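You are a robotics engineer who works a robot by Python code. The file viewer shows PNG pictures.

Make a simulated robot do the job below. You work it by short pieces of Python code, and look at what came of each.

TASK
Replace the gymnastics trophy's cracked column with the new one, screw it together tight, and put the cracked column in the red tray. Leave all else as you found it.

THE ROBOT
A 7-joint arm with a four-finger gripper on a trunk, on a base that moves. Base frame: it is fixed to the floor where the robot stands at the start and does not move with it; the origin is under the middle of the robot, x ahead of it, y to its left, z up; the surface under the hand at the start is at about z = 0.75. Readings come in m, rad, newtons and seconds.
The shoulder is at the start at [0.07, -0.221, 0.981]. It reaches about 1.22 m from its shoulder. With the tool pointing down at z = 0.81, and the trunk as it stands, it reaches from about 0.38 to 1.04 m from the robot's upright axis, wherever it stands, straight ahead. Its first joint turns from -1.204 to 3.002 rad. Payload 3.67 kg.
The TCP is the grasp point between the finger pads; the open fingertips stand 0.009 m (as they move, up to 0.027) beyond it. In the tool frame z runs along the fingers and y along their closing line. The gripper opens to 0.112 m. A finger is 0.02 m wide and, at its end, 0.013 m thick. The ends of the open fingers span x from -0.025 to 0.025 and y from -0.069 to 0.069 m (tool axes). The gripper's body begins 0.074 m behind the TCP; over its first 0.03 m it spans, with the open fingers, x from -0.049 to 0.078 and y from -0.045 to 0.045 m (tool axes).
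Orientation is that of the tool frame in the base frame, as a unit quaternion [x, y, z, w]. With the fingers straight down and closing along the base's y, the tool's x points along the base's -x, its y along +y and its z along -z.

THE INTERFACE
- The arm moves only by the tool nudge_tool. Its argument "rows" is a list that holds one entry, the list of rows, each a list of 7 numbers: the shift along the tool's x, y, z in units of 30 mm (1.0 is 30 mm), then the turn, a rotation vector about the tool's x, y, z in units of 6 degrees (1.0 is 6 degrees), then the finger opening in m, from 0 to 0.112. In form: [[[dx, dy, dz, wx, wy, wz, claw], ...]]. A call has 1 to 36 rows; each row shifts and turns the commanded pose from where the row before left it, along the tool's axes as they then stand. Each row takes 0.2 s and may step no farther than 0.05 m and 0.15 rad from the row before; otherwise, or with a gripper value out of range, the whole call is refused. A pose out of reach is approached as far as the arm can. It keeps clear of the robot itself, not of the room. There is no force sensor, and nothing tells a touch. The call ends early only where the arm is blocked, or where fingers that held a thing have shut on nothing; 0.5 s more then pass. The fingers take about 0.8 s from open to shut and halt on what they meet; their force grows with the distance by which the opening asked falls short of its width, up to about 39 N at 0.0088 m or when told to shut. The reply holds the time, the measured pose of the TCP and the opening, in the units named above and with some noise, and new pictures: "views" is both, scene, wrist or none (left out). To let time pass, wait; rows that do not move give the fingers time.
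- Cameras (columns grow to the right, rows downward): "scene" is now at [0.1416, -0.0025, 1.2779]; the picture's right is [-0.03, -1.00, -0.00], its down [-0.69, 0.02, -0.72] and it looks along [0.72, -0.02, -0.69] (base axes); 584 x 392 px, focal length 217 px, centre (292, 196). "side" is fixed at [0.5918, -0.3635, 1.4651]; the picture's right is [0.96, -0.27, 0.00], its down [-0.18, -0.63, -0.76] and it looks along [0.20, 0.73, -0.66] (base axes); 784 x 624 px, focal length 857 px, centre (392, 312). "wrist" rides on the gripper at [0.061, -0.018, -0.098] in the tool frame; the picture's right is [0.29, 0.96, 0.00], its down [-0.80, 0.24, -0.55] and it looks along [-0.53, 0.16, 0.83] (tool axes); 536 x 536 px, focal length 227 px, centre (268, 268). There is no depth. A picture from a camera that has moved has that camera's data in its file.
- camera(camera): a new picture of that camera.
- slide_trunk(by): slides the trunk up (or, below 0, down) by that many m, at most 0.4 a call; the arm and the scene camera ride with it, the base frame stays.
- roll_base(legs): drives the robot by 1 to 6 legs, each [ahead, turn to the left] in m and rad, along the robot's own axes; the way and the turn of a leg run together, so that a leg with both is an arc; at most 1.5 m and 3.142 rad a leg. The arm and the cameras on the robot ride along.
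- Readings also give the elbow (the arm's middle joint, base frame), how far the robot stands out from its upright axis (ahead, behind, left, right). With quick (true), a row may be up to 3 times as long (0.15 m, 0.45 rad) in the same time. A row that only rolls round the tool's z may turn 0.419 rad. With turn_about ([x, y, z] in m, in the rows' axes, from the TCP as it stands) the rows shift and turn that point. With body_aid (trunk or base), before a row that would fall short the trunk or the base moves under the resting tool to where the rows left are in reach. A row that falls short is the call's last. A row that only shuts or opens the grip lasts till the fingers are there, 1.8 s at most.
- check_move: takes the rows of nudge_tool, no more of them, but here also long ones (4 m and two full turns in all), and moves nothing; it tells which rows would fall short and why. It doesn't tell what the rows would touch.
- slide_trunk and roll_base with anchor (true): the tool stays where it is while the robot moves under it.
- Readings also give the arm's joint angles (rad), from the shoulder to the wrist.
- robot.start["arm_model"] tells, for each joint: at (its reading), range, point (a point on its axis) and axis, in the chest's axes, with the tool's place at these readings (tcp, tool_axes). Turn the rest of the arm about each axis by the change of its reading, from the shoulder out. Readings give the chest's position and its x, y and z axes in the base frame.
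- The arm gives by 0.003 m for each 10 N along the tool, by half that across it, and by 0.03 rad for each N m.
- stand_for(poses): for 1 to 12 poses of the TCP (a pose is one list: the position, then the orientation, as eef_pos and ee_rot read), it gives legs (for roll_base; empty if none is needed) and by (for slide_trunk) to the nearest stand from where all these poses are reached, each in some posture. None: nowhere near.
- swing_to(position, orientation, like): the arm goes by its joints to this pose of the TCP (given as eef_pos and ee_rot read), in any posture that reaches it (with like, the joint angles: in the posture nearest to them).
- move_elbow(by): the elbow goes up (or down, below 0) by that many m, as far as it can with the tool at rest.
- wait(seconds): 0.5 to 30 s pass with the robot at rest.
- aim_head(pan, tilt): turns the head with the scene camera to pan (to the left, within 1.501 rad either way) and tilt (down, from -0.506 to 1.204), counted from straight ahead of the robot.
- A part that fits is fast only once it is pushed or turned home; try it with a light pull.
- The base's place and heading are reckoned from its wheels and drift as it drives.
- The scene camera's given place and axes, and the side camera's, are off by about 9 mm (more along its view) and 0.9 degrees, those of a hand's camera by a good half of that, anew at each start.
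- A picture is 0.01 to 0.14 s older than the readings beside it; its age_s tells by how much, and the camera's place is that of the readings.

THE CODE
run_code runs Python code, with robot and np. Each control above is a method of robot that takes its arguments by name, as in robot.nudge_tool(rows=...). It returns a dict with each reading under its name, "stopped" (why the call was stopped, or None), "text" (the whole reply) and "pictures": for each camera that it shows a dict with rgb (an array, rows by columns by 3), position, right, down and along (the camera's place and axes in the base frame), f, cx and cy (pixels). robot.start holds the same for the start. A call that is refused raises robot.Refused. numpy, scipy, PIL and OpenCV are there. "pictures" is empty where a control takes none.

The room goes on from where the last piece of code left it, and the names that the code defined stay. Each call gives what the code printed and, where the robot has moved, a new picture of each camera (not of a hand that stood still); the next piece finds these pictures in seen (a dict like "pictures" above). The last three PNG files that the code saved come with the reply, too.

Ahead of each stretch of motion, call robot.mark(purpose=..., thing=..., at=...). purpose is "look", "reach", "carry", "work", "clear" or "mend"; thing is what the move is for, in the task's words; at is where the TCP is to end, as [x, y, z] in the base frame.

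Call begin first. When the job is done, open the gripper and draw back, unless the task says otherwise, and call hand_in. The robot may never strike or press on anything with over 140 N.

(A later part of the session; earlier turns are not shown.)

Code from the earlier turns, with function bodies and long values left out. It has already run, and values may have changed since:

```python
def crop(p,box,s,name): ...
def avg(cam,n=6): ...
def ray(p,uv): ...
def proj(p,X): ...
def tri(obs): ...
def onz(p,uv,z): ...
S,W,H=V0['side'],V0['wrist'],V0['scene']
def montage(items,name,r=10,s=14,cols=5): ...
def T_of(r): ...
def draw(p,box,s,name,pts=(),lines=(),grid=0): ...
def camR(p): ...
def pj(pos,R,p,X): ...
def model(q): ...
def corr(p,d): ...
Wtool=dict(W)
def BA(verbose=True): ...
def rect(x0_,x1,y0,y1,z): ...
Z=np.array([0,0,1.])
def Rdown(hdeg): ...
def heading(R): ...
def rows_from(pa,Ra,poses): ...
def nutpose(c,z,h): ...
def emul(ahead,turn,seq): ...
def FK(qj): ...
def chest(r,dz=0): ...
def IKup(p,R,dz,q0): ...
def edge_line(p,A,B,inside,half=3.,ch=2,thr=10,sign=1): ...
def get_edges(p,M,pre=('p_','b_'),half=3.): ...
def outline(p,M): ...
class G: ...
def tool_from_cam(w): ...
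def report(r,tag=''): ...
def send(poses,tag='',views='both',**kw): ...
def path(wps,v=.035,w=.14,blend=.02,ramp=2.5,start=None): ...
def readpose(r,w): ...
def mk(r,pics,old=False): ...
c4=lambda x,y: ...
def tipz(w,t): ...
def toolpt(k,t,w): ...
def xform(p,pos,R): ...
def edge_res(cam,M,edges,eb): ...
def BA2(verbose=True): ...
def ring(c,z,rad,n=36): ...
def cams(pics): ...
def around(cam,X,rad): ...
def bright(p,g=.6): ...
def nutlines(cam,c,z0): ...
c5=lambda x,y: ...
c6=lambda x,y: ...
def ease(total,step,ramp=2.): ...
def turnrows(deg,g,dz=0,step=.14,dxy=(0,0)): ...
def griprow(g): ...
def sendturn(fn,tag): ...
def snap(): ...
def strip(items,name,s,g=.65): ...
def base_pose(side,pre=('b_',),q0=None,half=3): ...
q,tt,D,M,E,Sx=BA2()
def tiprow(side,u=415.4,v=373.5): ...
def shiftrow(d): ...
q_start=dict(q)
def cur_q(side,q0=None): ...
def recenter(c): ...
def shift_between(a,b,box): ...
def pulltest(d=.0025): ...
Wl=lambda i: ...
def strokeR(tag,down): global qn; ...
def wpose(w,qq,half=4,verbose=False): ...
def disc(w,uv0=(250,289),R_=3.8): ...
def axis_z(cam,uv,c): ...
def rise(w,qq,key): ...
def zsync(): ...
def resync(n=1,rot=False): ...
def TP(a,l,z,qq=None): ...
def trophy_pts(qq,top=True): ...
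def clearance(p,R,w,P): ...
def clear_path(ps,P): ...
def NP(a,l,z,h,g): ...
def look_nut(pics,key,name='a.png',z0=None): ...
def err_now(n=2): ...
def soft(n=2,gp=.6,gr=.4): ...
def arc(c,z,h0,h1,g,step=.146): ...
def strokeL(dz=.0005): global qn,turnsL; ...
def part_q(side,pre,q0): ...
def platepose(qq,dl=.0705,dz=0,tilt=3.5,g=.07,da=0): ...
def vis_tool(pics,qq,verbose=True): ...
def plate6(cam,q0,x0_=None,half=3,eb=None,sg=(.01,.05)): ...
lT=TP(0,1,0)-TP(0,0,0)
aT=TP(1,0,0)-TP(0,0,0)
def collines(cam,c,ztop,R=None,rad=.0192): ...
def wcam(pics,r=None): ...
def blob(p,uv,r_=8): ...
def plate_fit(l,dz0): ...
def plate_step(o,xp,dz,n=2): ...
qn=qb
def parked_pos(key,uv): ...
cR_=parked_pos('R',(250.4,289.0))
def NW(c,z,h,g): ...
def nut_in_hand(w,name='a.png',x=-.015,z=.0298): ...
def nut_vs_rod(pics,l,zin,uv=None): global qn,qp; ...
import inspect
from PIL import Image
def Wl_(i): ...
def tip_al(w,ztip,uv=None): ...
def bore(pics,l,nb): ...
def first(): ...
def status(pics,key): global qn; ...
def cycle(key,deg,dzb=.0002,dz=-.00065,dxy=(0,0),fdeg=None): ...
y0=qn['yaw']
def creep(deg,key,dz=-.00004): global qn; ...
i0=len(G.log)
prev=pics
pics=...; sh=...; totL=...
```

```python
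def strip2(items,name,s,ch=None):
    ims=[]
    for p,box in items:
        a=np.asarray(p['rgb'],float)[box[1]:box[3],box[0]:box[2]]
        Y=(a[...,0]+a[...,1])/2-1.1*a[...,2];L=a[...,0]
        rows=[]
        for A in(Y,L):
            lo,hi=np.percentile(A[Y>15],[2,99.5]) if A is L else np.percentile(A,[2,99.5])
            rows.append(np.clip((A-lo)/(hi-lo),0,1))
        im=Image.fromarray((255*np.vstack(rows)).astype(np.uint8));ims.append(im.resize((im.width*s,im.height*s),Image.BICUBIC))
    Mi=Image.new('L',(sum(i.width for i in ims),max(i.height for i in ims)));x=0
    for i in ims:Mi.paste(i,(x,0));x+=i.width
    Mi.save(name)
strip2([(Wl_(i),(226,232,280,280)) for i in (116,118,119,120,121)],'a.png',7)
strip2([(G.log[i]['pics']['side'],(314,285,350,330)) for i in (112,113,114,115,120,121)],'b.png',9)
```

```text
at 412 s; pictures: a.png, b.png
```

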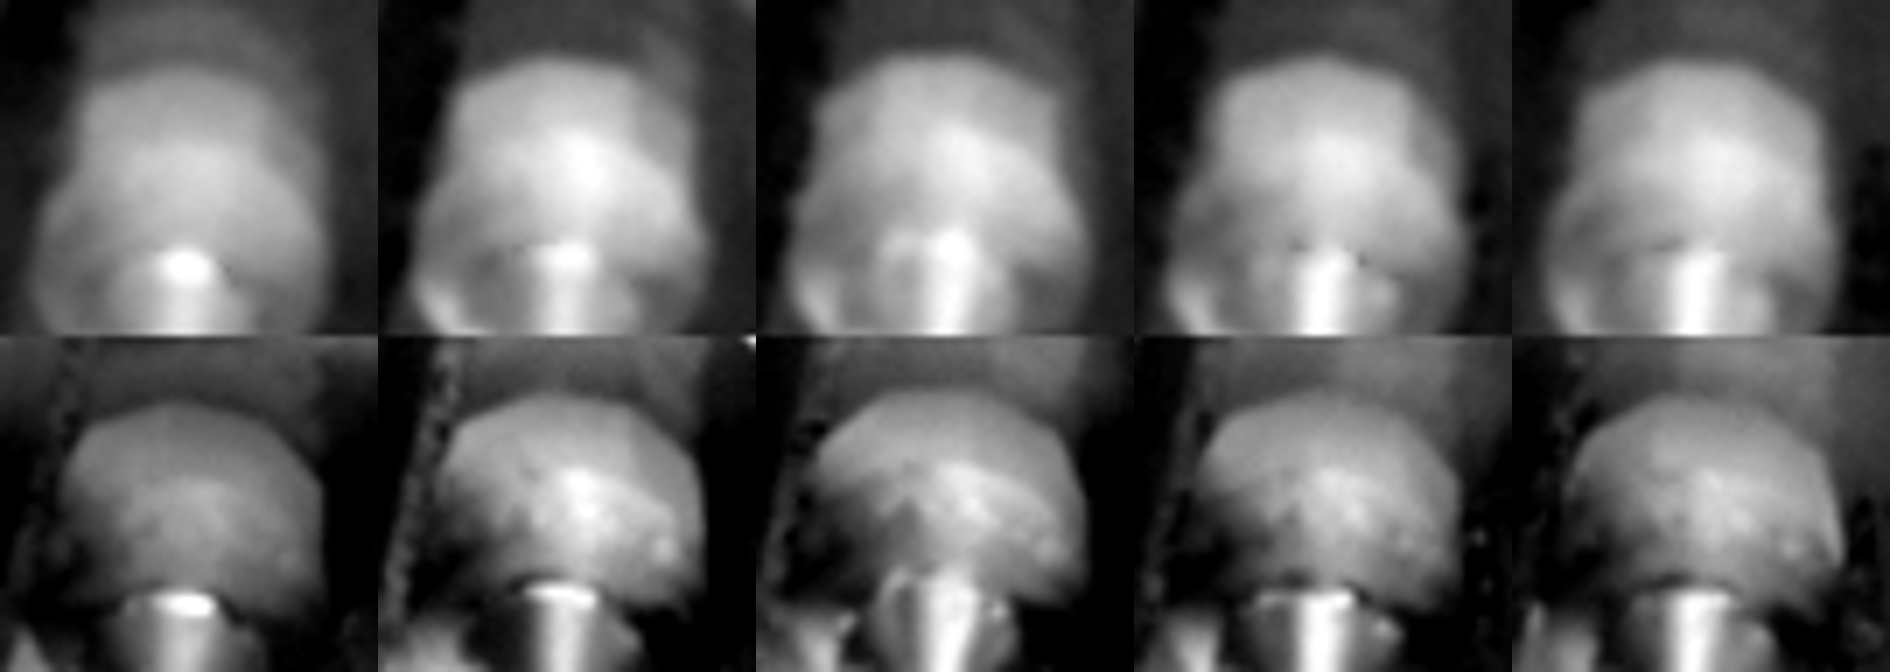

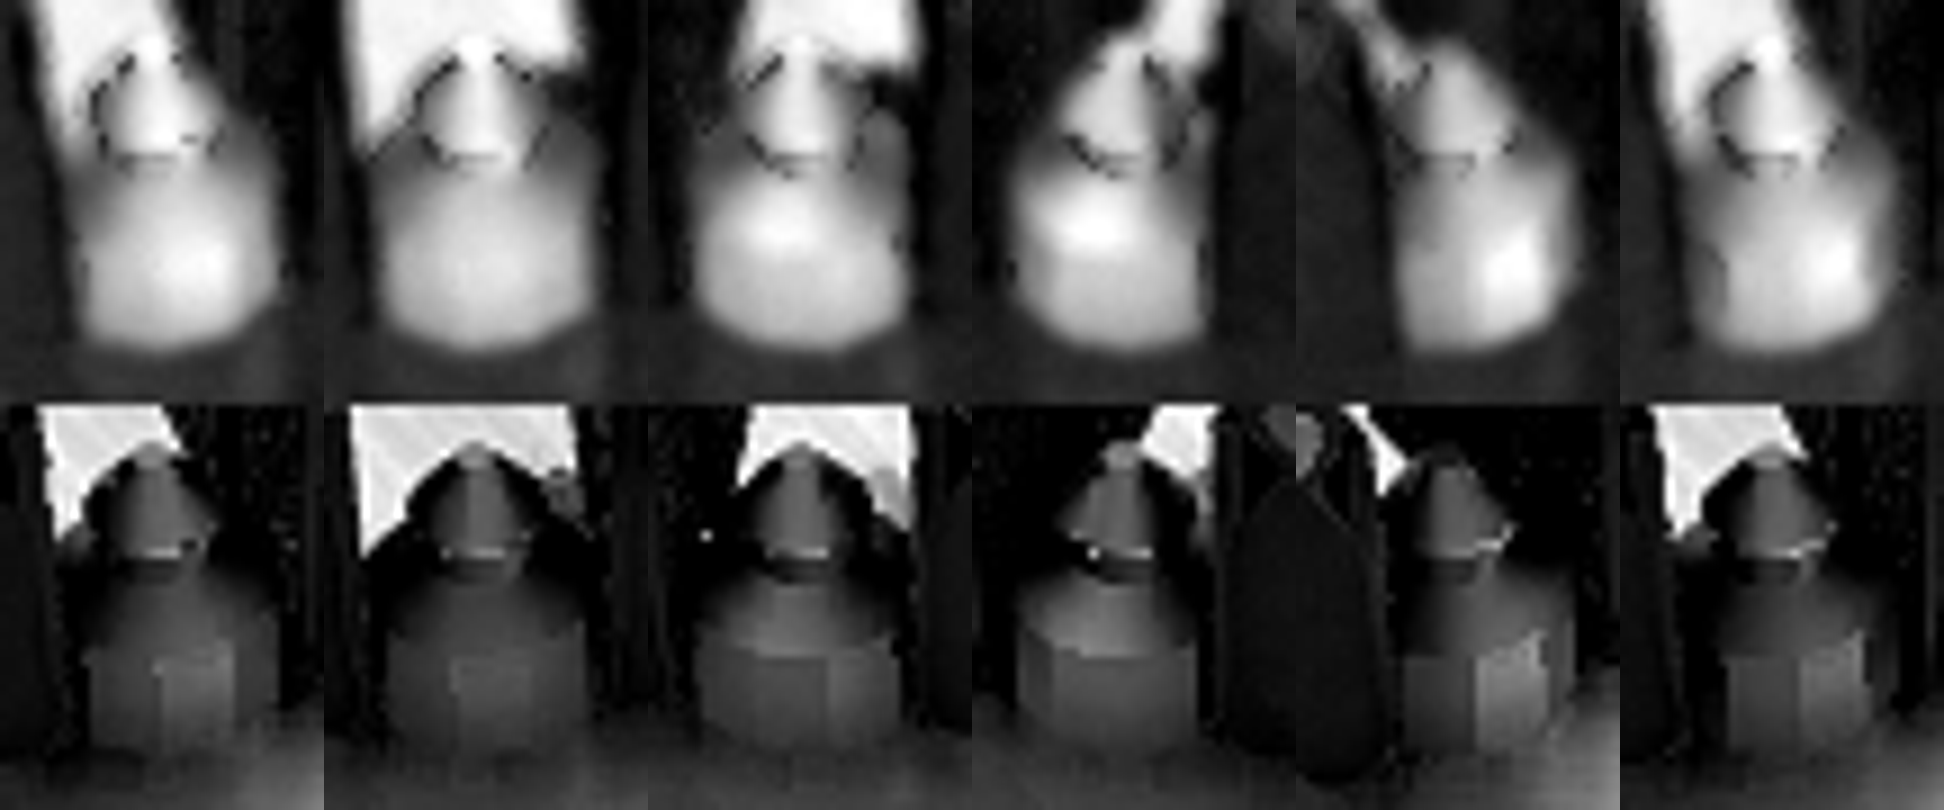

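```python
soft(2,.7,.4)
prev,pics=pulltest(.002)
print('figure shift',shift_between(prev['wrist'],pics['wrist'],(232,312,280,375)),'table',shift_between(prev['wrist'],pics['wrist'],(380,250,520,380)),'corner',shift_between(G.log[-2]['pics']['side'],pics['side'],(275,395,320,440)))
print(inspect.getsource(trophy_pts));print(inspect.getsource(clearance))
P=trophy_pts(qn)
st=(G.p-Z*.002,G.R,.037)
wps=[NP(0,.075,.978,105,.04),NP(-.095,.045,.985,150,.04),NP(-.10,-.07,.96,195,.04),NP(-.045,-.18,.885,225,.04),NW(cR_,.82,230,.04),NW(cR_,.7795,230,.04)]
ps=path(wps,start=st,blend=.03);print(len(ps));clear_path(ps,P)
print(robot.check_move(rows=[rows_from(G.p,G.R,ps)])['text'])
```

```text
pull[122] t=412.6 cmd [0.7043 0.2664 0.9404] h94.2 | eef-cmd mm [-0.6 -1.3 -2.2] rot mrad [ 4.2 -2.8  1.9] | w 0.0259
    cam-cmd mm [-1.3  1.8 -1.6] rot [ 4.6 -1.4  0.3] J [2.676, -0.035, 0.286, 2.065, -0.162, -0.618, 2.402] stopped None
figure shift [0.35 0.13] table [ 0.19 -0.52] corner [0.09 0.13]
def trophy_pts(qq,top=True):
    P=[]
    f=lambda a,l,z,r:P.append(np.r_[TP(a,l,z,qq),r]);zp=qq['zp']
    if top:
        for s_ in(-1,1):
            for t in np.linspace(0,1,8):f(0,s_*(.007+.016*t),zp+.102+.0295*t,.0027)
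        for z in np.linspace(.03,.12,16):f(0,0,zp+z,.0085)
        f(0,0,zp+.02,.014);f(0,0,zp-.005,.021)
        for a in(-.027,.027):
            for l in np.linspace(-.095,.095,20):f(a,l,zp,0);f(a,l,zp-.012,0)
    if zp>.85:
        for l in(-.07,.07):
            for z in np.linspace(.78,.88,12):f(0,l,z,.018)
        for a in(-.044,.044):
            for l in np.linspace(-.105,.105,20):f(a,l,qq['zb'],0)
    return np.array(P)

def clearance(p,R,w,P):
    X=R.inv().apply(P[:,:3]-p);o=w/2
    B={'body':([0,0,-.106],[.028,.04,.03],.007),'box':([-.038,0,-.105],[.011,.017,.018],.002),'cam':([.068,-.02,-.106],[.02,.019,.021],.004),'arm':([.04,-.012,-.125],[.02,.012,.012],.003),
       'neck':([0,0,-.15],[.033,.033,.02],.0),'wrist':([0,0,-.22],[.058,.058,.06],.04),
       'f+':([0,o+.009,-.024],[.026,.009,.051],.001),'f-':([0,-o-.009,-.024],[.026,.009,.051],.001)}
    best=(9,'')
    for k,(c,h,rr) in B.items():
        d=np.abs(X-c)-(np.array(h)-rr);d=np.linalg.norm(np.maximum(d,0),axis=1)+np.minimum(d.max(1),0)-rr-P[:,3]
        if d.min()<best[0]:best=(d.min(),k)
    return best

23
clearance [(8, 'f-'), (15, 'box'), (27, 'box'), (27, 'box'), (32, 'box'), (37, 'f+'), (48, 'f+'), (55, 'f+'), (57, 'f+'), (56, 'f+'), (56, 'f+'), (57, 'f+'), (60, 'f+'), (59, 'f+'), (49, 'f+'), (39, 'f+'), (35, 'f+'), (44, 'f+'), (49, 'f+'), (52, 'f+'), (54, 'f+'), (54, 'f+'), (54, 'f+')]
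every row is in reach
at 413 s; pictures: scene, wrist, side, b.png
```

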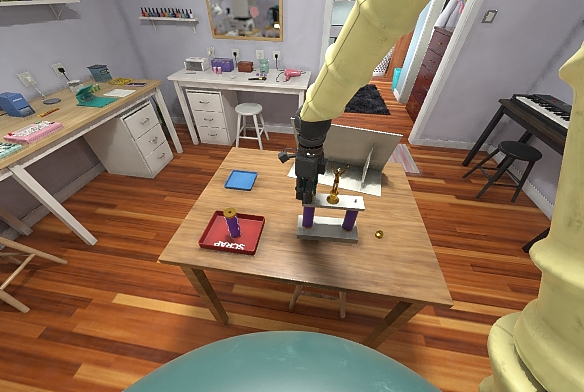

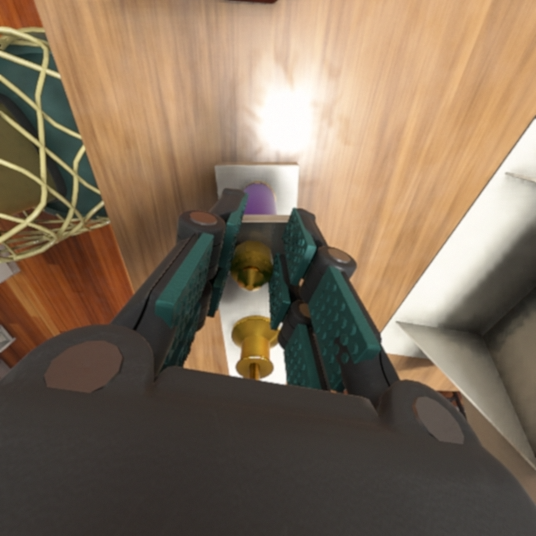

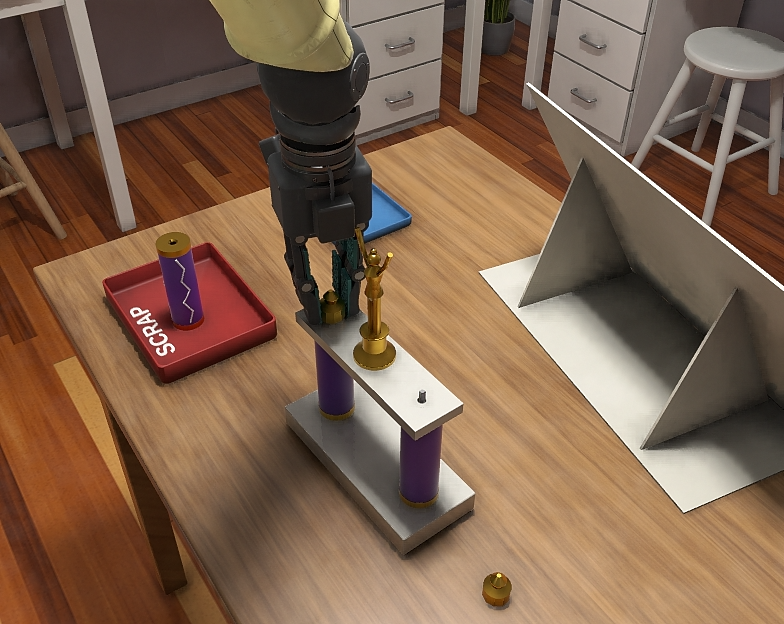

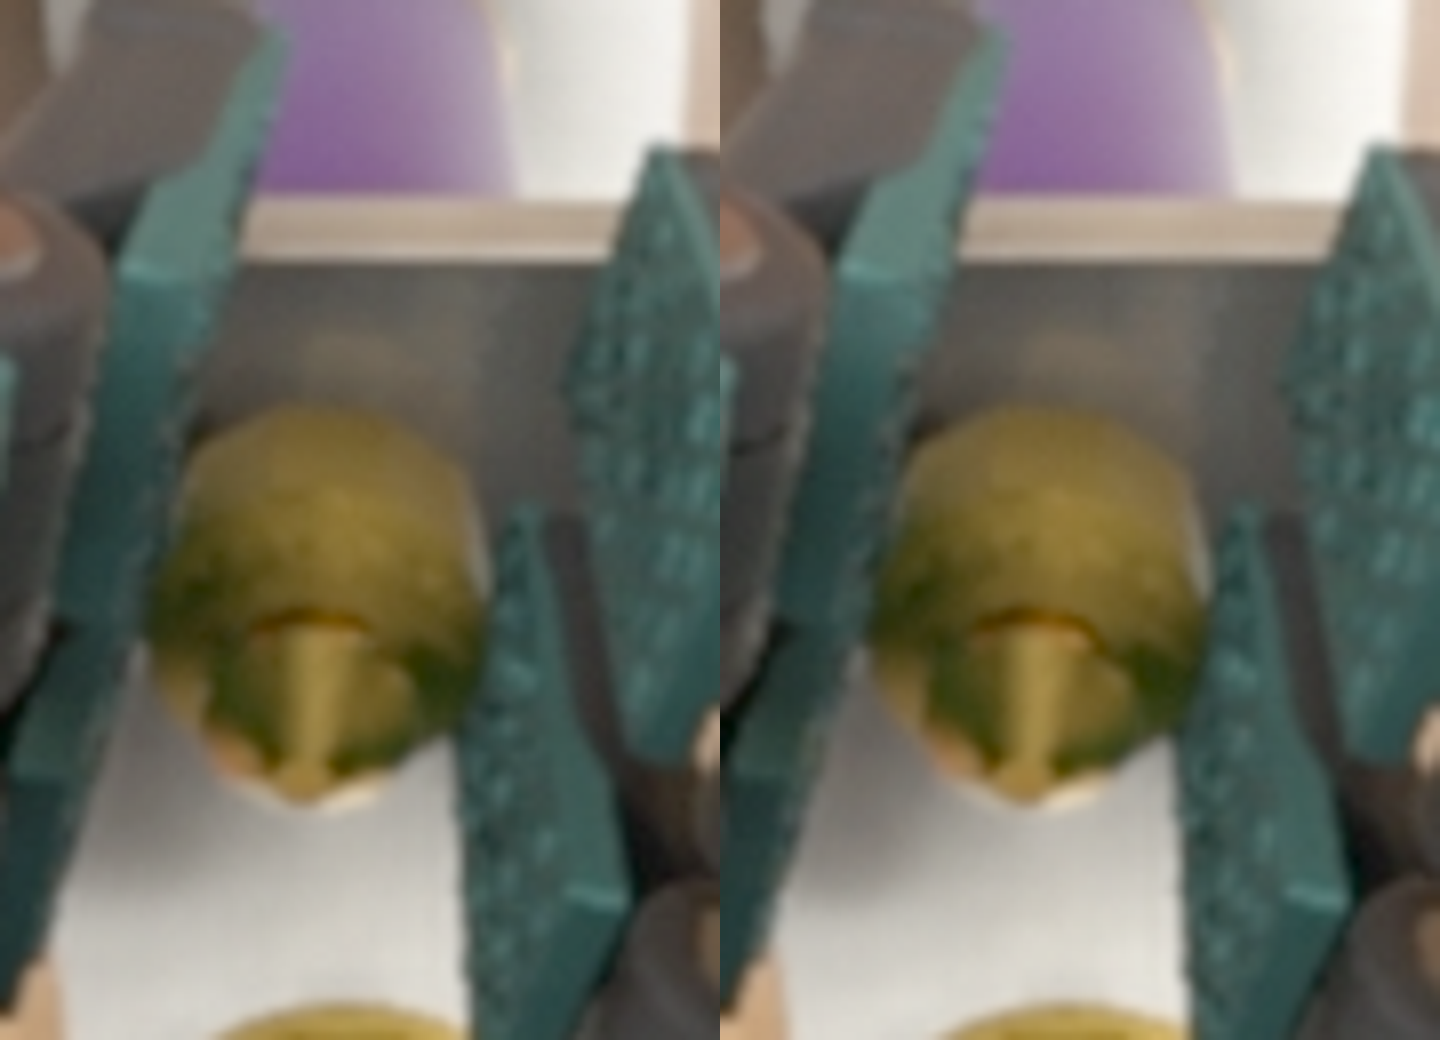

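```python
print('nut R proj',proj(Sx,np.array([np.r_[cR_[:2],.7495+z] for z in(0,.0315)])))
nutP=lambda l:np.array([np.r_[TP(0,l,qn['zp']+z),r] for z,r in((.008,.0135),(.023,.008),(.0295,.002))])
P=np.vstack([trophy_pts(qn),nutP(.07)])
st=(G.p-Z*.0015,G.R,.04)
wps=[NP(0,.078,.982,100,.04),NP(-.095,.045,.985,150,.04),NP(-.10,-.07,.96,195,.04),NP(-.045,-.18,.885,225,.04),NW(cR_,.825,230,.04),NW(cR_,.7795,230,.04)]
ps=path(wps,start=st,blend=.02);clear_path(ps,P)
assert min(clearance(p,R,g,P)[0] for p,R,g in ps)>.004
robot.mark(purpose='clear',thing='second nut',at=[float(v) for v in st[0]])
send([(st[0],G.R,.016),st],'open',views='none')
robot.mark(purpose='reach',thing='first nut',at=[float(v) for v in ps[-1][0]])
send(ps,'atNutR');pics=snap();print(disc(pics['wrist']),disc(Wl_(88)),disc(Wl_(89)));nut_in_hand(pics['wrist'])
```

```text
nut R proj [[495.4469 592.9834]
 [498.4536 574.2029]]
clearance [(6, 'f+'), (12, 'f+'), (19, 'f+'), (15, 'f+'), (16, 'f+'), (21, 'f+'), (31, 'f+'), (43, 'f+'), (56, 'f+'), (57, 'f+'), (56, 'f+'), (56, 'f+'), (58, 'f+'), (60, 'f+'), (59, 'f+'), (47, 'f+'), (38, 'f+'), (36, 'f+'), (46, 'f+'), (49, 'f+'), (52, 'f+'), (54, 'f+'), (54, 'f+'), (54, 'f+')]
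open[123] t=413.4 cmd [0.7043 0.2664 0.9389] h94.2 | eef-cmd mm [-0.3 -0.9  2.1] rot mrad [-2.7 -7.3  0.4] | w 0.0395 J [2.677, -0.044, 0.286, 2.063, -0.162, -0.621, 2.403] stopped None
atNutR[124] t=418.8 cmd [0.7895 0.0012 0.7795] h230.0 | eef-cmd mm [ 0.9 -1.3 -0.2] rot mrad [ 2.7 -1.   1. ] | w 0.0395
    cam-cmd mm [ 1.4  0.2 -0.1] rot [-0.2 -0.4 -0.4] J [2.461, 0.771, 0.192, 2.192, -1.337, -0.733, 0.508] stopped None
[254.2 287. ] [245.  287.4] [245.  287.2]
at 419 s; pictures: scene, wrist, side, a.png
```

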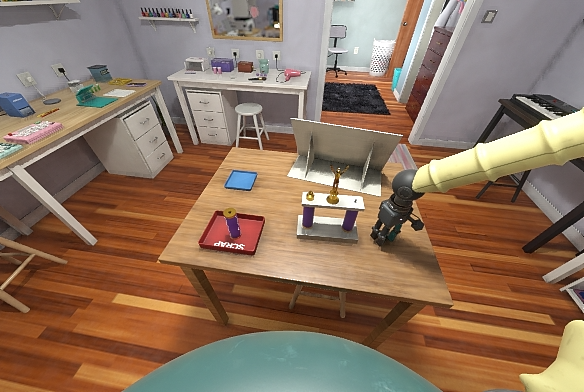

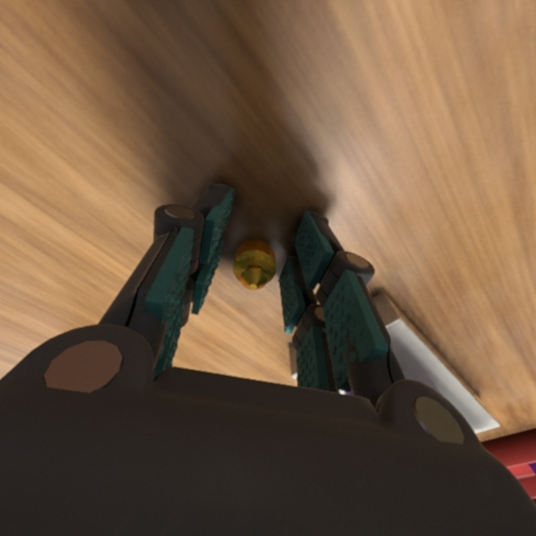

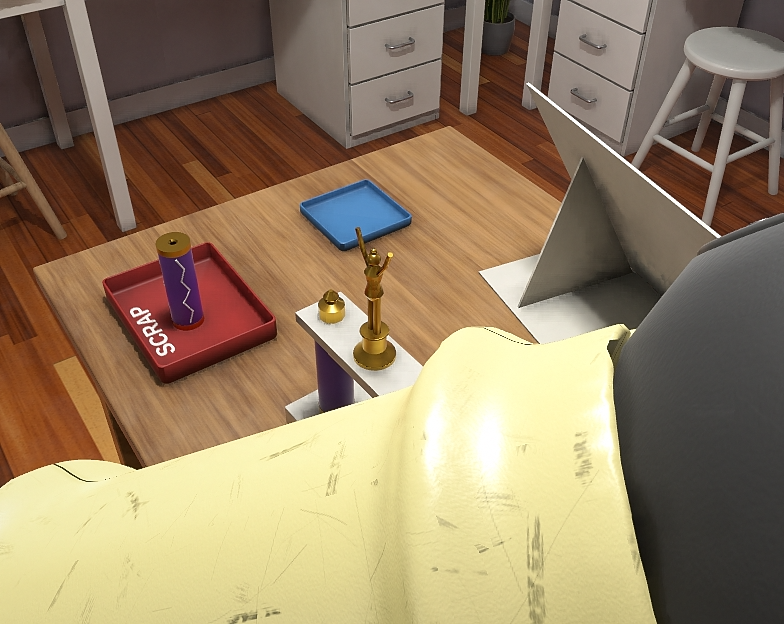

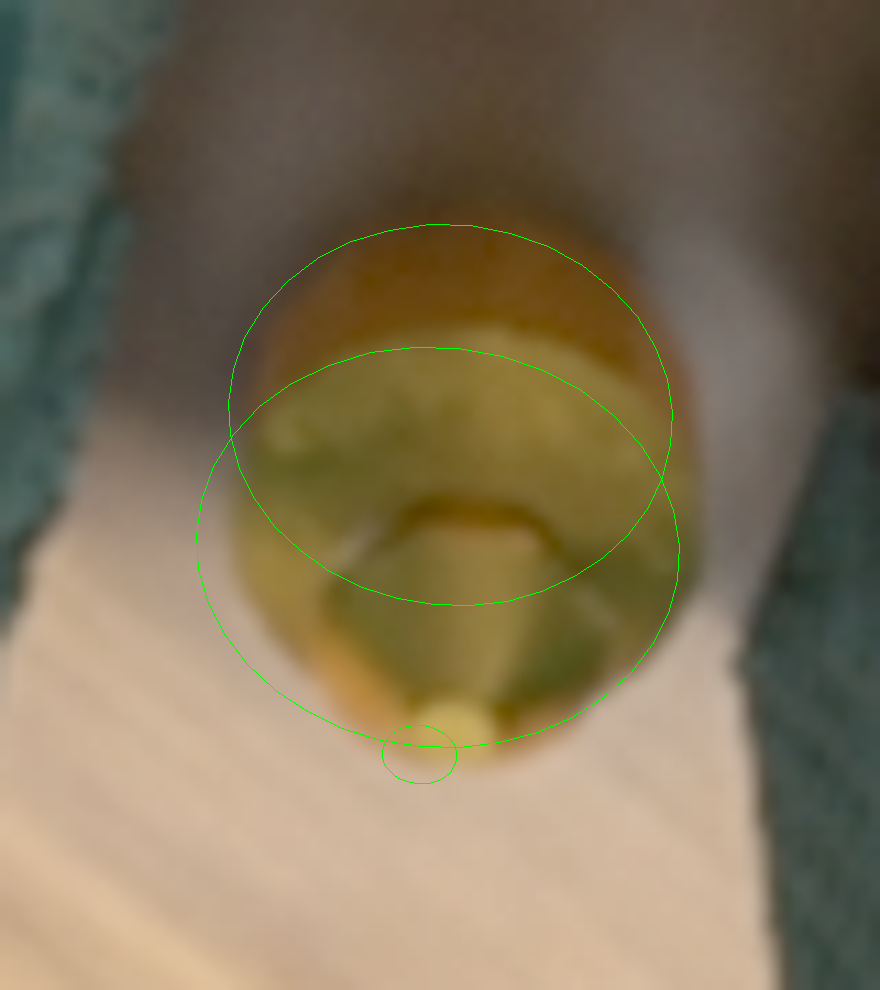

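```python
o_,d_=ray(corr(Wtool,D['W']),np.array([253.6,286.6]));nt=o_+d_*((.0298-.031)-o_[2])/d_[2];print(nt)
sideL=pics['side']
for nm,s,qq in(('start',S,q_start),('now',sideL,qn)):
    uv=proj(Sx,model(qq)['tipL']).ravel();print(nm,uv,tiprow(s,uv[0],uv[1]+3)-uv[1])
strip([(S,(290,280,360,340)),(sideL,(293,282,363,342))],'c.png',13,1)
d=G.R.apply([(nt[0]+.015)*.8,nt[1]*.9,0])
send([(G.p+d,G.R,.034),(G.p+d,G.R,.016)],'gripNutR');pics=snap();print(disc(pics['wrist']));nut_in_hand(pics['wrist'])
```

```text
[-0.0132  0.0014 -0.0012]
start [326.7784 288.9599] -1.0000000000000568
now [330.6087 290.618 ] -1.400000000000034
gripNutR[125] t=419.4 cmd [0.7876 0.0009 0.7795] h230.0 | eef-cmd mm [ 0.6 -0.1  0.4] rot mrad [ 2.7 -1.   1. ] | w 0.0256
    cam-cmd mm [0.8 1.5 0.7] rot [ 3.1 -2.1 -0.1] J [2.463, 0.77, 0.19, 2.196, -1.34, -0.73, 0.513] stopped None
[249.2 286.8]
at 419 s; pictures: scene, wrist, side, c.png, a.png
```

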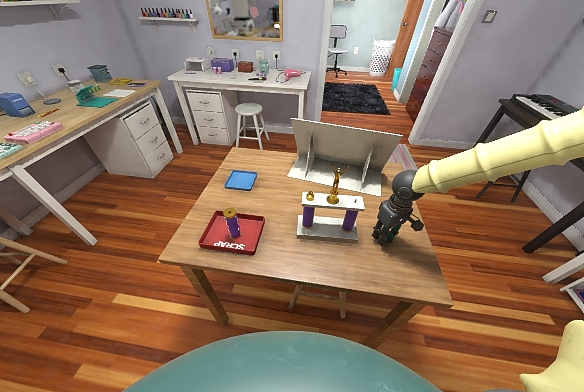

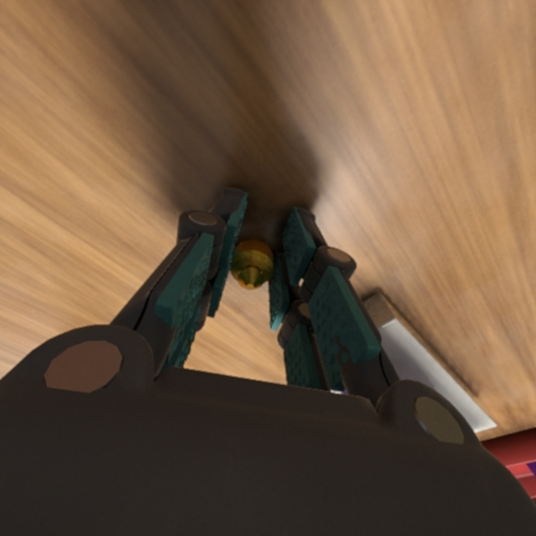

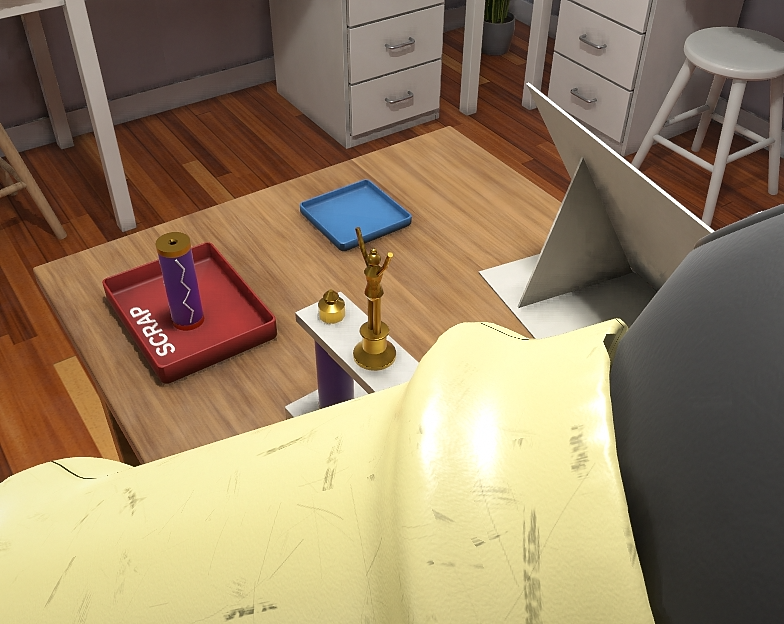

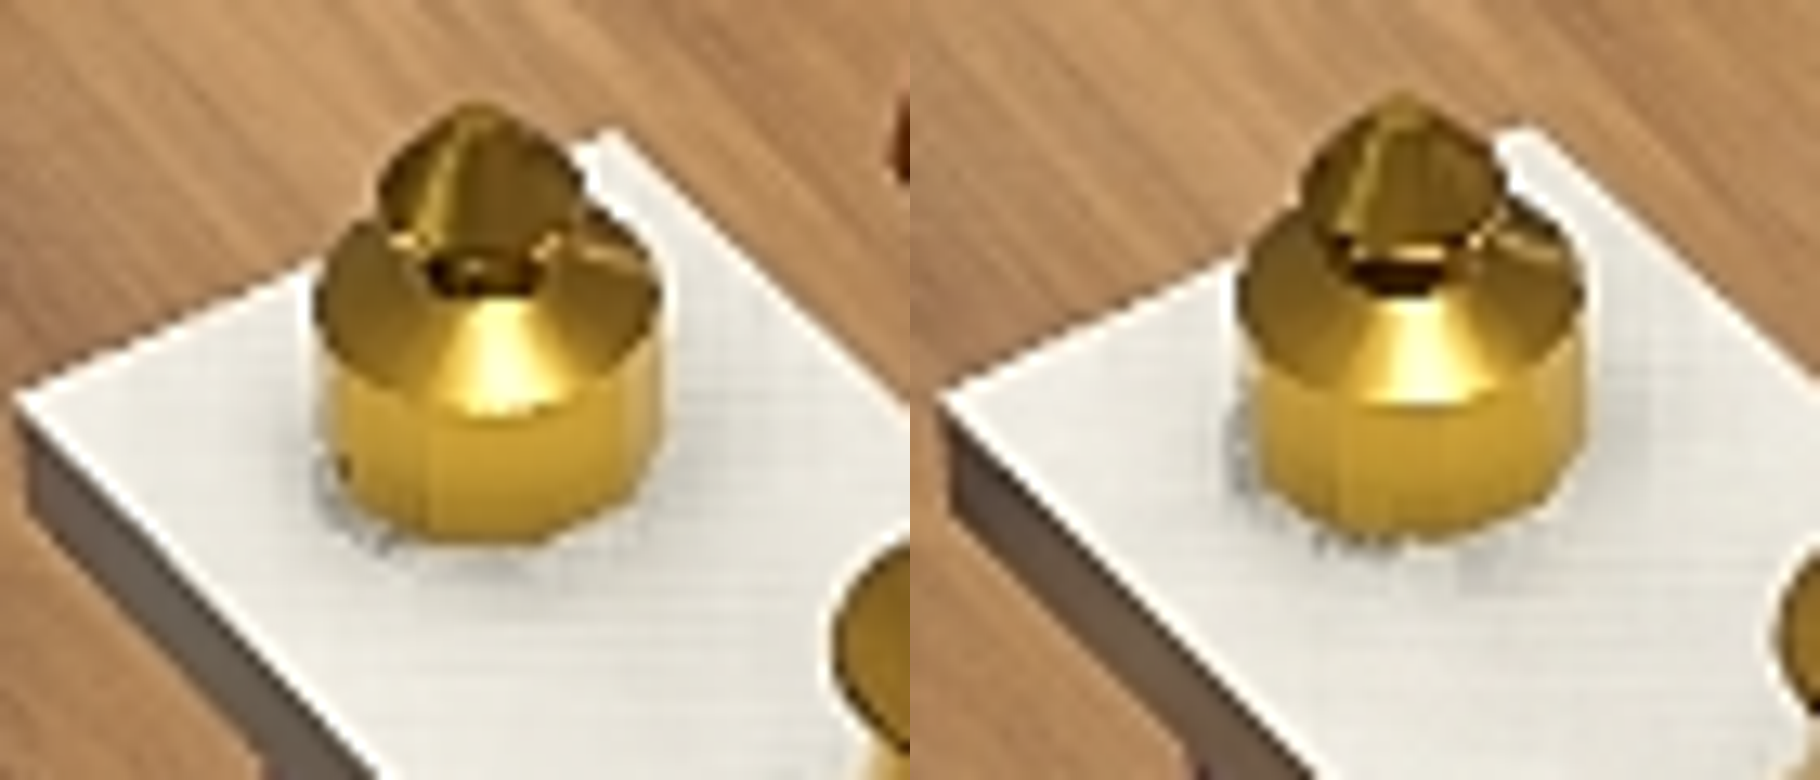

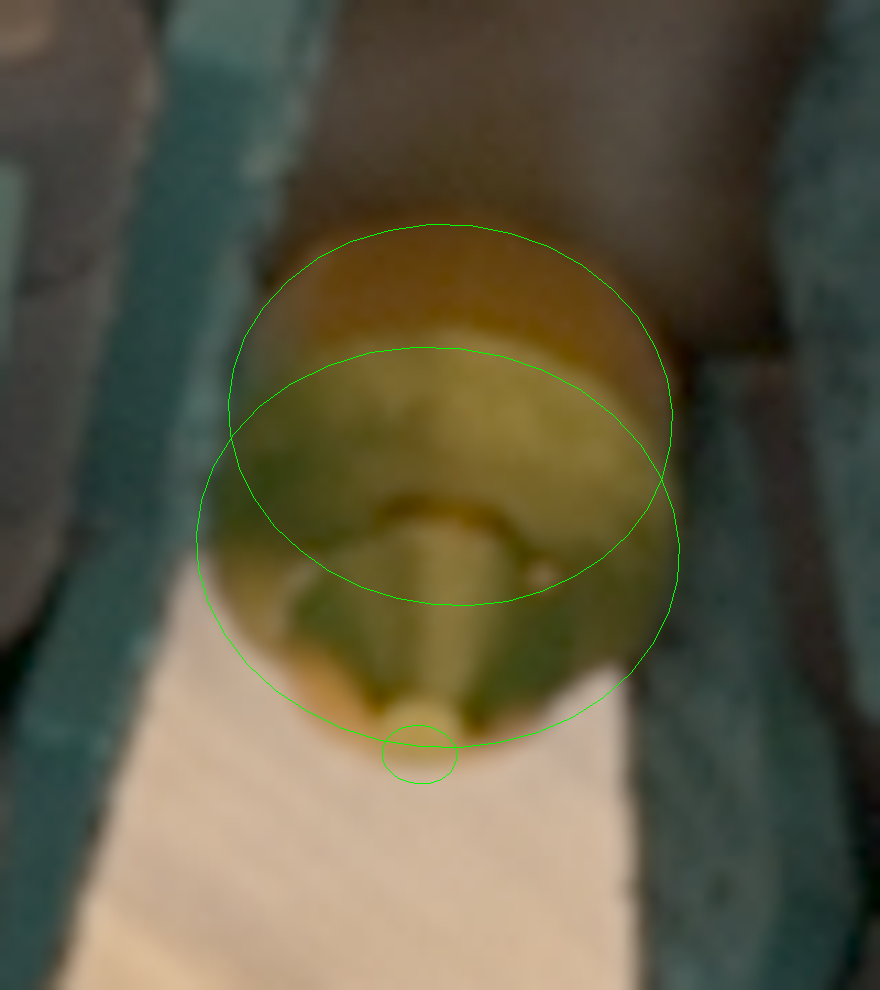

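```python
zinR=.0306
o_,d_=ray(corr(Wtool,D['W']),np.array([250.3,285.9]));nbR=o_+d_*((zinR-.031)-o_[2])/d_[2];nbR[2]=zinR;print(nbR)
qn=part_q(G.log[116]['pics']['side'],'b_',qn)
print('left end since 116',shift_between(G.log[116]['pics']['side'],G.log[122]['pics']['side'],(275,395,320,440)),'right',shift_between(G.log[116]['pics']['side'],G.log[122]['pics']['side'],(385,515,430,560)))
soft(2,.8,.4)
hR=256;Rr=Rdown(hR)
pT_=TP(-.0012,-.0703,qn['zp']+.0145)-Rr.apply(nbR)
wps=[(G.p+Z*.06,Rdown(236),.016),(NP(0,-.165,.972,250,.016)),(pT_+Z*.024,Rr,.016),(pT_,Rr,.016)]
ps=path(wps,blend=.03);P=np.vstack([trophy_pts(qn),nutP(.07)]);clear_path(ps,P)
for p,R,g in ps[-7:]:
    e=p+R.apply(nbR)-TP(0,-.07,qn['zp']);print(np.round(np.array([e@aT,e@lT,e[2]])*1e3,1))
```

```text
[-0.0138 -0.0003  0.0306]
b_ shift [ 4.73 -2.62 22.02] 4 0.28
left end since 116 [0.09 0.25] right [-0.12  0.02]
clearance [(54, 'body'), (54, 'body'), (54, 'body'), (56, 'f+'), (52, 'f+'), (48, 'f+'), (48, 'f+'), (42, 'f+'), (40, 'f+'), (25, 'box'), (11, 'box'), (8, 'box')]
[  -1.1 -101.5   -4.3]
[ -0.7 -92.1  23. ]
[ -0.6 -67.9  34.3]
[ -0.9 -35.2  36.4]
[-1.2 -4.4 36.2]
[-1.2 -0.3 21. ]
[-1.2 -0.3 14.5]
at 419 s; pictures: none, as the robot has not moved
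```

```python
ps=ps[:-2]+[(pT_+Z*z,Rr,.016) for z in(.010,.003,0)]
robot.mark(purpose='carry',thing='first nut',at=[float(v) for v in pT_-Z*.0105])
send(ps,'aboveR');pics=snap();qn=part_q(pics['side'],'b_',qn);bore(pics,-.07,nbR)
pt,Rt,cam=vis_tool(pics,qn)
zb_=(pt+Rt.apply(nbR))[2]
draw(bright(cam),(170,150,350,330),6,'a.png',lines=outline(cam,model(qn))+nutlines(cam,TP(0,-.07,0),zb_))
cs=dict(Sx);cs['rgb']=pics['side']['rgb']
draw(bright(cs),(385,345,465,425),13,'b.png',lines=nutlines(cs,TP(0,-.07,0),zb_))
```

```text
aboveR[126] t=422.5 cmd [0.7527 0.1073 0.9539] h256.0 | eef-cmd mm [-0.3 -0.3  0.8] rot mrad [-0.9  4.4 -3.8] | w 0.0256
    cam-cmd mm [-0.1  0.1  1.1] rot [ 0.6 -1.5 -2.5] J [2.62, 0.681, 0.468, 2.182, -1.019, -0.991, 0.063] stopped None
b_ shift [ 4.73 -2.62 22.02] 0 0.0
visual-cmd [-0.6332 -0.2002  1.6499] [ 0.209  -1.3439 -2.0941]
vis bore a,l,z [-1.8  -0.29 16.16]
read bore a,l,z [-1.46 -0.33 15.44]
disc [250.4 286.8]
4 [ 0.8 -2.1 -0.4  5.7  7.  -0.3 -1.5  1.7  0.2  0.1 -0.2  0.2  0.2 -0.1]
visual-cmd [-0.6382 -0.1623  1.602 ] [ 0.1847 -1.3636 -2.0179]
at 422 s; pictures: scene, wrist, side, a.png, b.png
```

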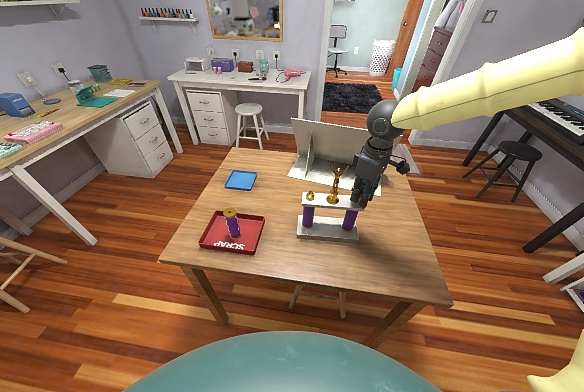

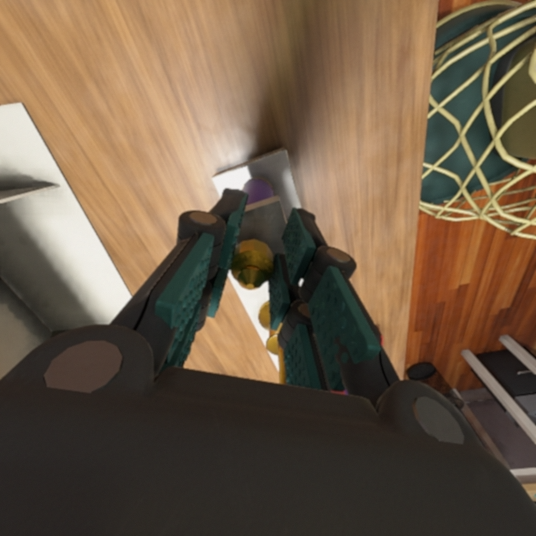

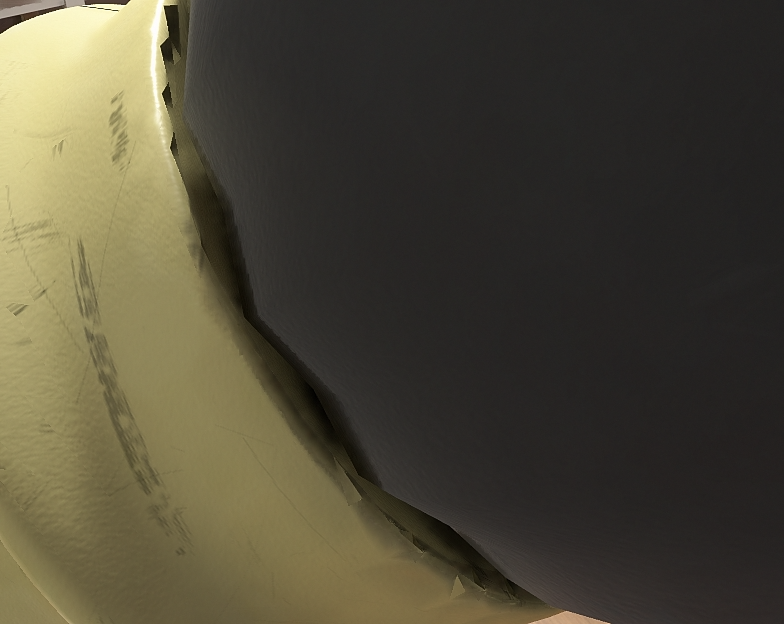

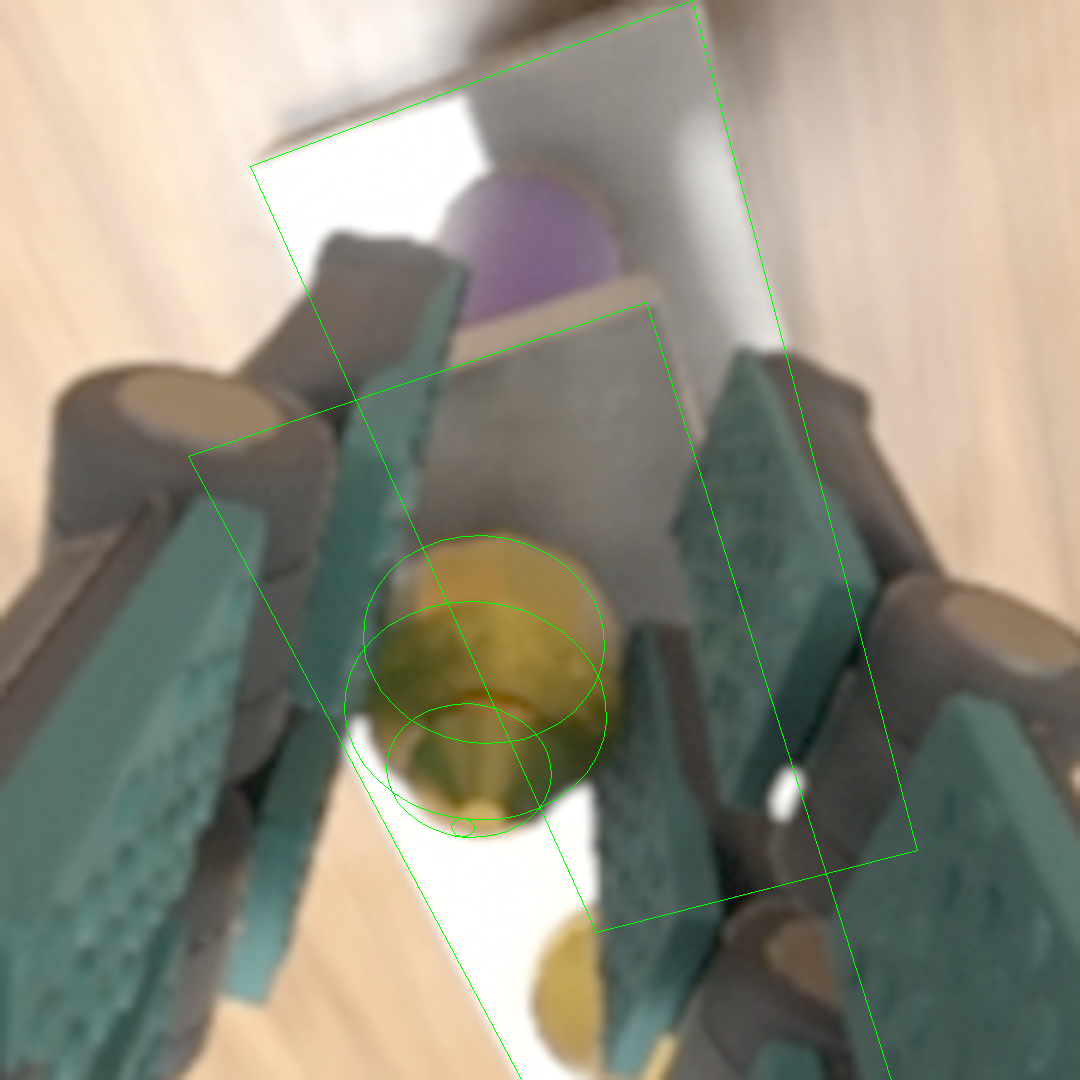

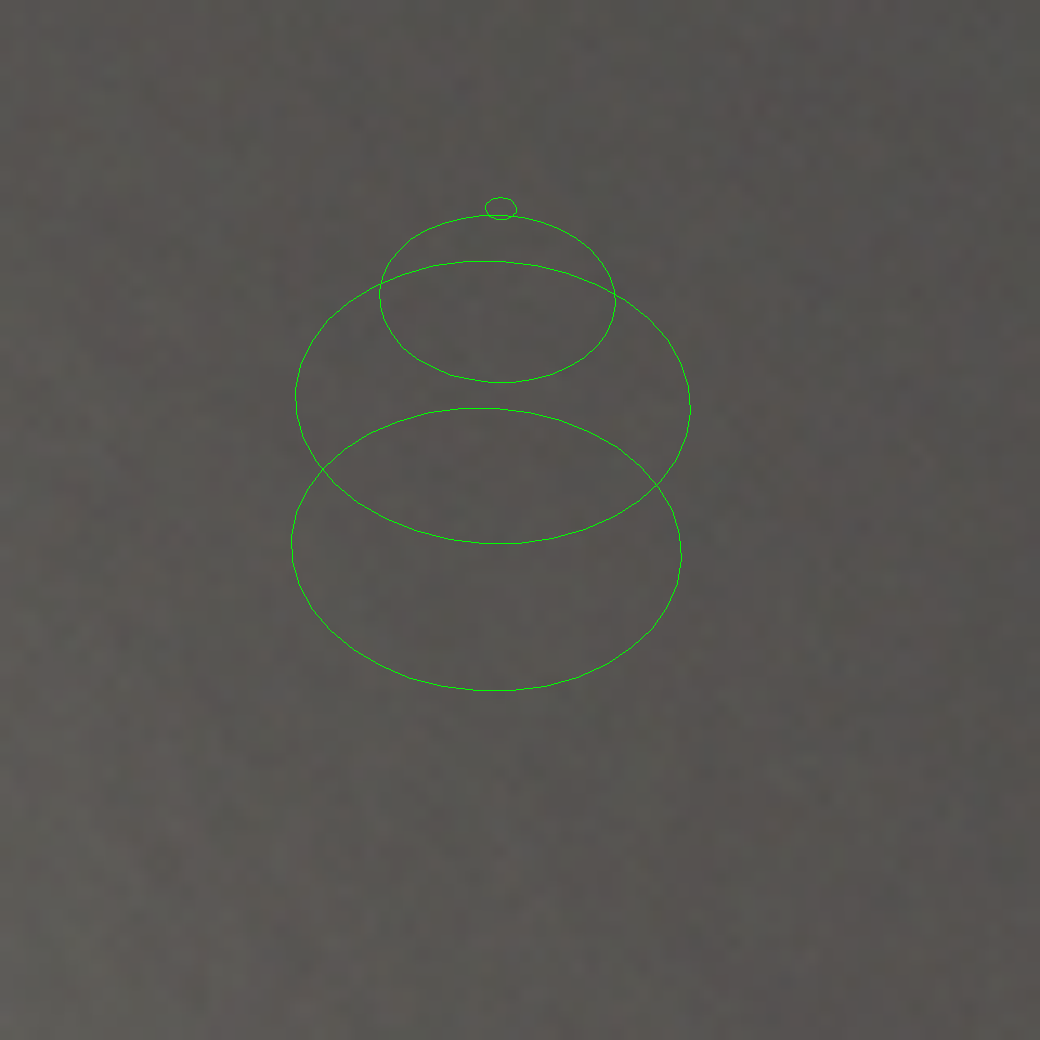

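```python
print([k for k in G.r if k not in('pictures','text')])
cpos=np.array([0.5918,-0.3635,1.4651])
for i in (4,5,6,7,25,26,29,30,32,33,35,36,37,124,126):
    r=G.log[i]['r'];k=[k for k in r if 'elbow' in k][0];e=np.array(r[k]);print(i,G.log[i]['tag'],round(heading(G.log[i]['R'])),r['joint angles'],e,round(np.linalg.norm(e-cpos),3))
for i,rs in((5,.12),(8,.62),(11,.99),(15,1.49),(25,3.0),(29,3.38)):
    l=G.log[i]
    if 'pics' not in l: print(i,'no side');continue
    qq=part_q(l['pics']['side'],'b_',q_start if i<16 else qn);w=Wl_(i);cam=wpose(w,qq,verbose=True);uv=disc(w);o_,d_=ray(cam,uv);P_=o_+d_*(qq['ztip']+rs/1e3-o_[2])/d_[2];e=P_-TP(0,-.07,0,qq);print(i,uv,np.round([e@aT*1e3,e@lT*1e3],2))
w=Wl_(126);cam=wpose(w,qn);o_,d_=ray(cam,disc(w))
for zb in(15.5,16.1):
    P_=o_+d_*(qn['ztip']+zb/1e3-o_[2])/d_[2];e=P_-TP(0,-.07,0);print(zb,np.round([e@aT*1e3,e@lT*1e3],2))
qp=part_q(G.log[122]['pics']['side'],'p_',qn);qp=part_q(G.log[116]['pics']['side'],'p_',qn)
strip([(G.log[i]['pics']['side'],(407,381,437,411)) for i in (56,60,91,116,122)],'b.png',13)
```

```text
['stopped', 'clock', 'eef_pos', 'ee_rot', 'gripper_width', 'joint angles', 'elbow', "joints allow a turn about the tool's z of", 'trunk travel left (down, up)', 'robot x, y, heading', 'stands out', 'chest position', 'chest axes', 'head pan, tilt']
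4 atR 205 [2.742, 0.232, 0.138, 2.208, -0.464, -0.607, 0.494] [ 0.5445 -0.1209  1.5329] 0.256
5 R45 250 [2.71, 0.415, 0.237, 2.199, -0.75, -0.721, -0.058] [ 0.5886 -0.1948  1.5   ] 0.172
6 R1 22 [2.471, 0.752, 0.625, 2.136, -1.122, -1.079, -2.059] [ 0.6866 -0.2985  1.3686] 0.15
7 back 202 [2.744, 0.227, 0.136, 2.208, -0.464, -0.602, 0.548] [ 0.5446 -0.1161  1.5353] 0.261
25 R7a 252 [2.69, 0.489, 0.286, 2.192, -0.841, -0.784, -0.023] [ 0.6055 -0.2232  1.4819] 0.142
26 R7 24 [2.442, 0.784, 0.67, 2.133, -1.15, -1.124, -2.08] [ 0.6959 -0.3098  1.3596] 0.158
29 back 252 [2.688, 0.501, 0.291, 2.192, -0.85, -0.789, -0.012] [ 0.6069 -0.2256  1.4784] 0.139
30 R8 24 [2.445, 0.787, 0.667, 2.129, -1.147, -1.126, -2.093] [ 0.6921 -0.3104  1.3548] 0.158
32 back 202 [2.735, 0.309, 0.18, 2.203, -0.599, -0.651, 0.663] [ 0.5624 -0.1508  1.5228] 0.222
33 R 24 [2.44, 0.789, 0.672, 2.128, -1.147, -1.131, -2.091] [ 0.6946 -0.3088  1.3523] 0.162
35 lift 24 [2.457, 0.796, 0.691, 2.122, -1.131, -1.157, -2.091] [ 0.6898 -0.3129  1.3585] 0.153
36 parkR 290 [2.428, 0.853, 0.264, 2.164, -1.379, -0.826, -0.546] [ 0.6976 -0.347   1.3198] 0.18
37 down 290 [2.424, 0.853, 0.264, 2.162, -1.381, -0.824, -0.546] [ 0.699  -0.3428  1.3198] 0.182
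124 atNutR 230 [2.461, 0.771, 0.192, 2.192, -1.337, -0.733, 0.508] [ 0.6923 -0.316   1.3533] 0.158
126 aboveR 256 [2.62, 0.681, 0.468, 2.182, -1.019, -0.991, 0.063] [ 0.6457 -0.2905  1.4262] 0.099
b_ shift [-0.02 -0.08 -0.96] 4 1.02
4 [-0.5  0.4 -0.3  4.8  7.6 -0.3  0.4  0.1  0.2 -0.  -0.3 -0.2 -0.3 -0. ]
5 [250.2 287.6] [-0.37 -0.05]
b_ shift [-0.03 -0.31  1.21] 4 0.34
4 [-0.1  0.1 -0.7  2.8  6.8 -0.3  1.4 -2.1  0.5  0.1 -0.4  0.1  0.1 -0.3]
8 [250.6 287.6] [-0.65  0.61]
b_ shift [ 2.15 -2.04 21.46] 4 0.33
4 [-0.1 -0.2 -0.5  0.3  0.1  8.3  6.8 -0.3 -0.9 -0.4  0.8  0.1  6.7  0.3]
11 [245.  287.6] [ 0.18 -2.4 ]
b_ shift [ 2.17 -2.3  21.97] 4 0.19
4 [ 0.3 -0.5 -0.4  4.8  7.4 -0.3  0.7 -0.3  0.2  0.1 -0.1  0.1  0.  -0.6]
15 [250.2 288. ] [-0.56  0.25]
b_ shift [ 2.27 -2.68 23.69] 4 0.26
4 [ 0.3 -0.6 -0.4  3.6  7.3 -0.3  0.7 -0.2  0.3  0.1 -0.5  0.2  0.1 -0.7]
25 [249.4 290.4] [-0.4  0.3]
b_ shift [ 3.64 -4.77 26.69] 4 0.3
3 [ 0.3 -0.4 -0.4  6.   6.9 -0.3  0.1  0.   0.   0.1  0.1 -0.3]
29 [247.  289.4] [-0.3  -0.05]
15.5 [-1.63  0.39]
16.1 [-1.84 -0.04]
p_ shift [ 4.58 -2.9  19.4 ] 3 0.18
p_ shift [ 4.81 -2.89 16.94] 3 0.27
at 422 s; pictures: b.png
```

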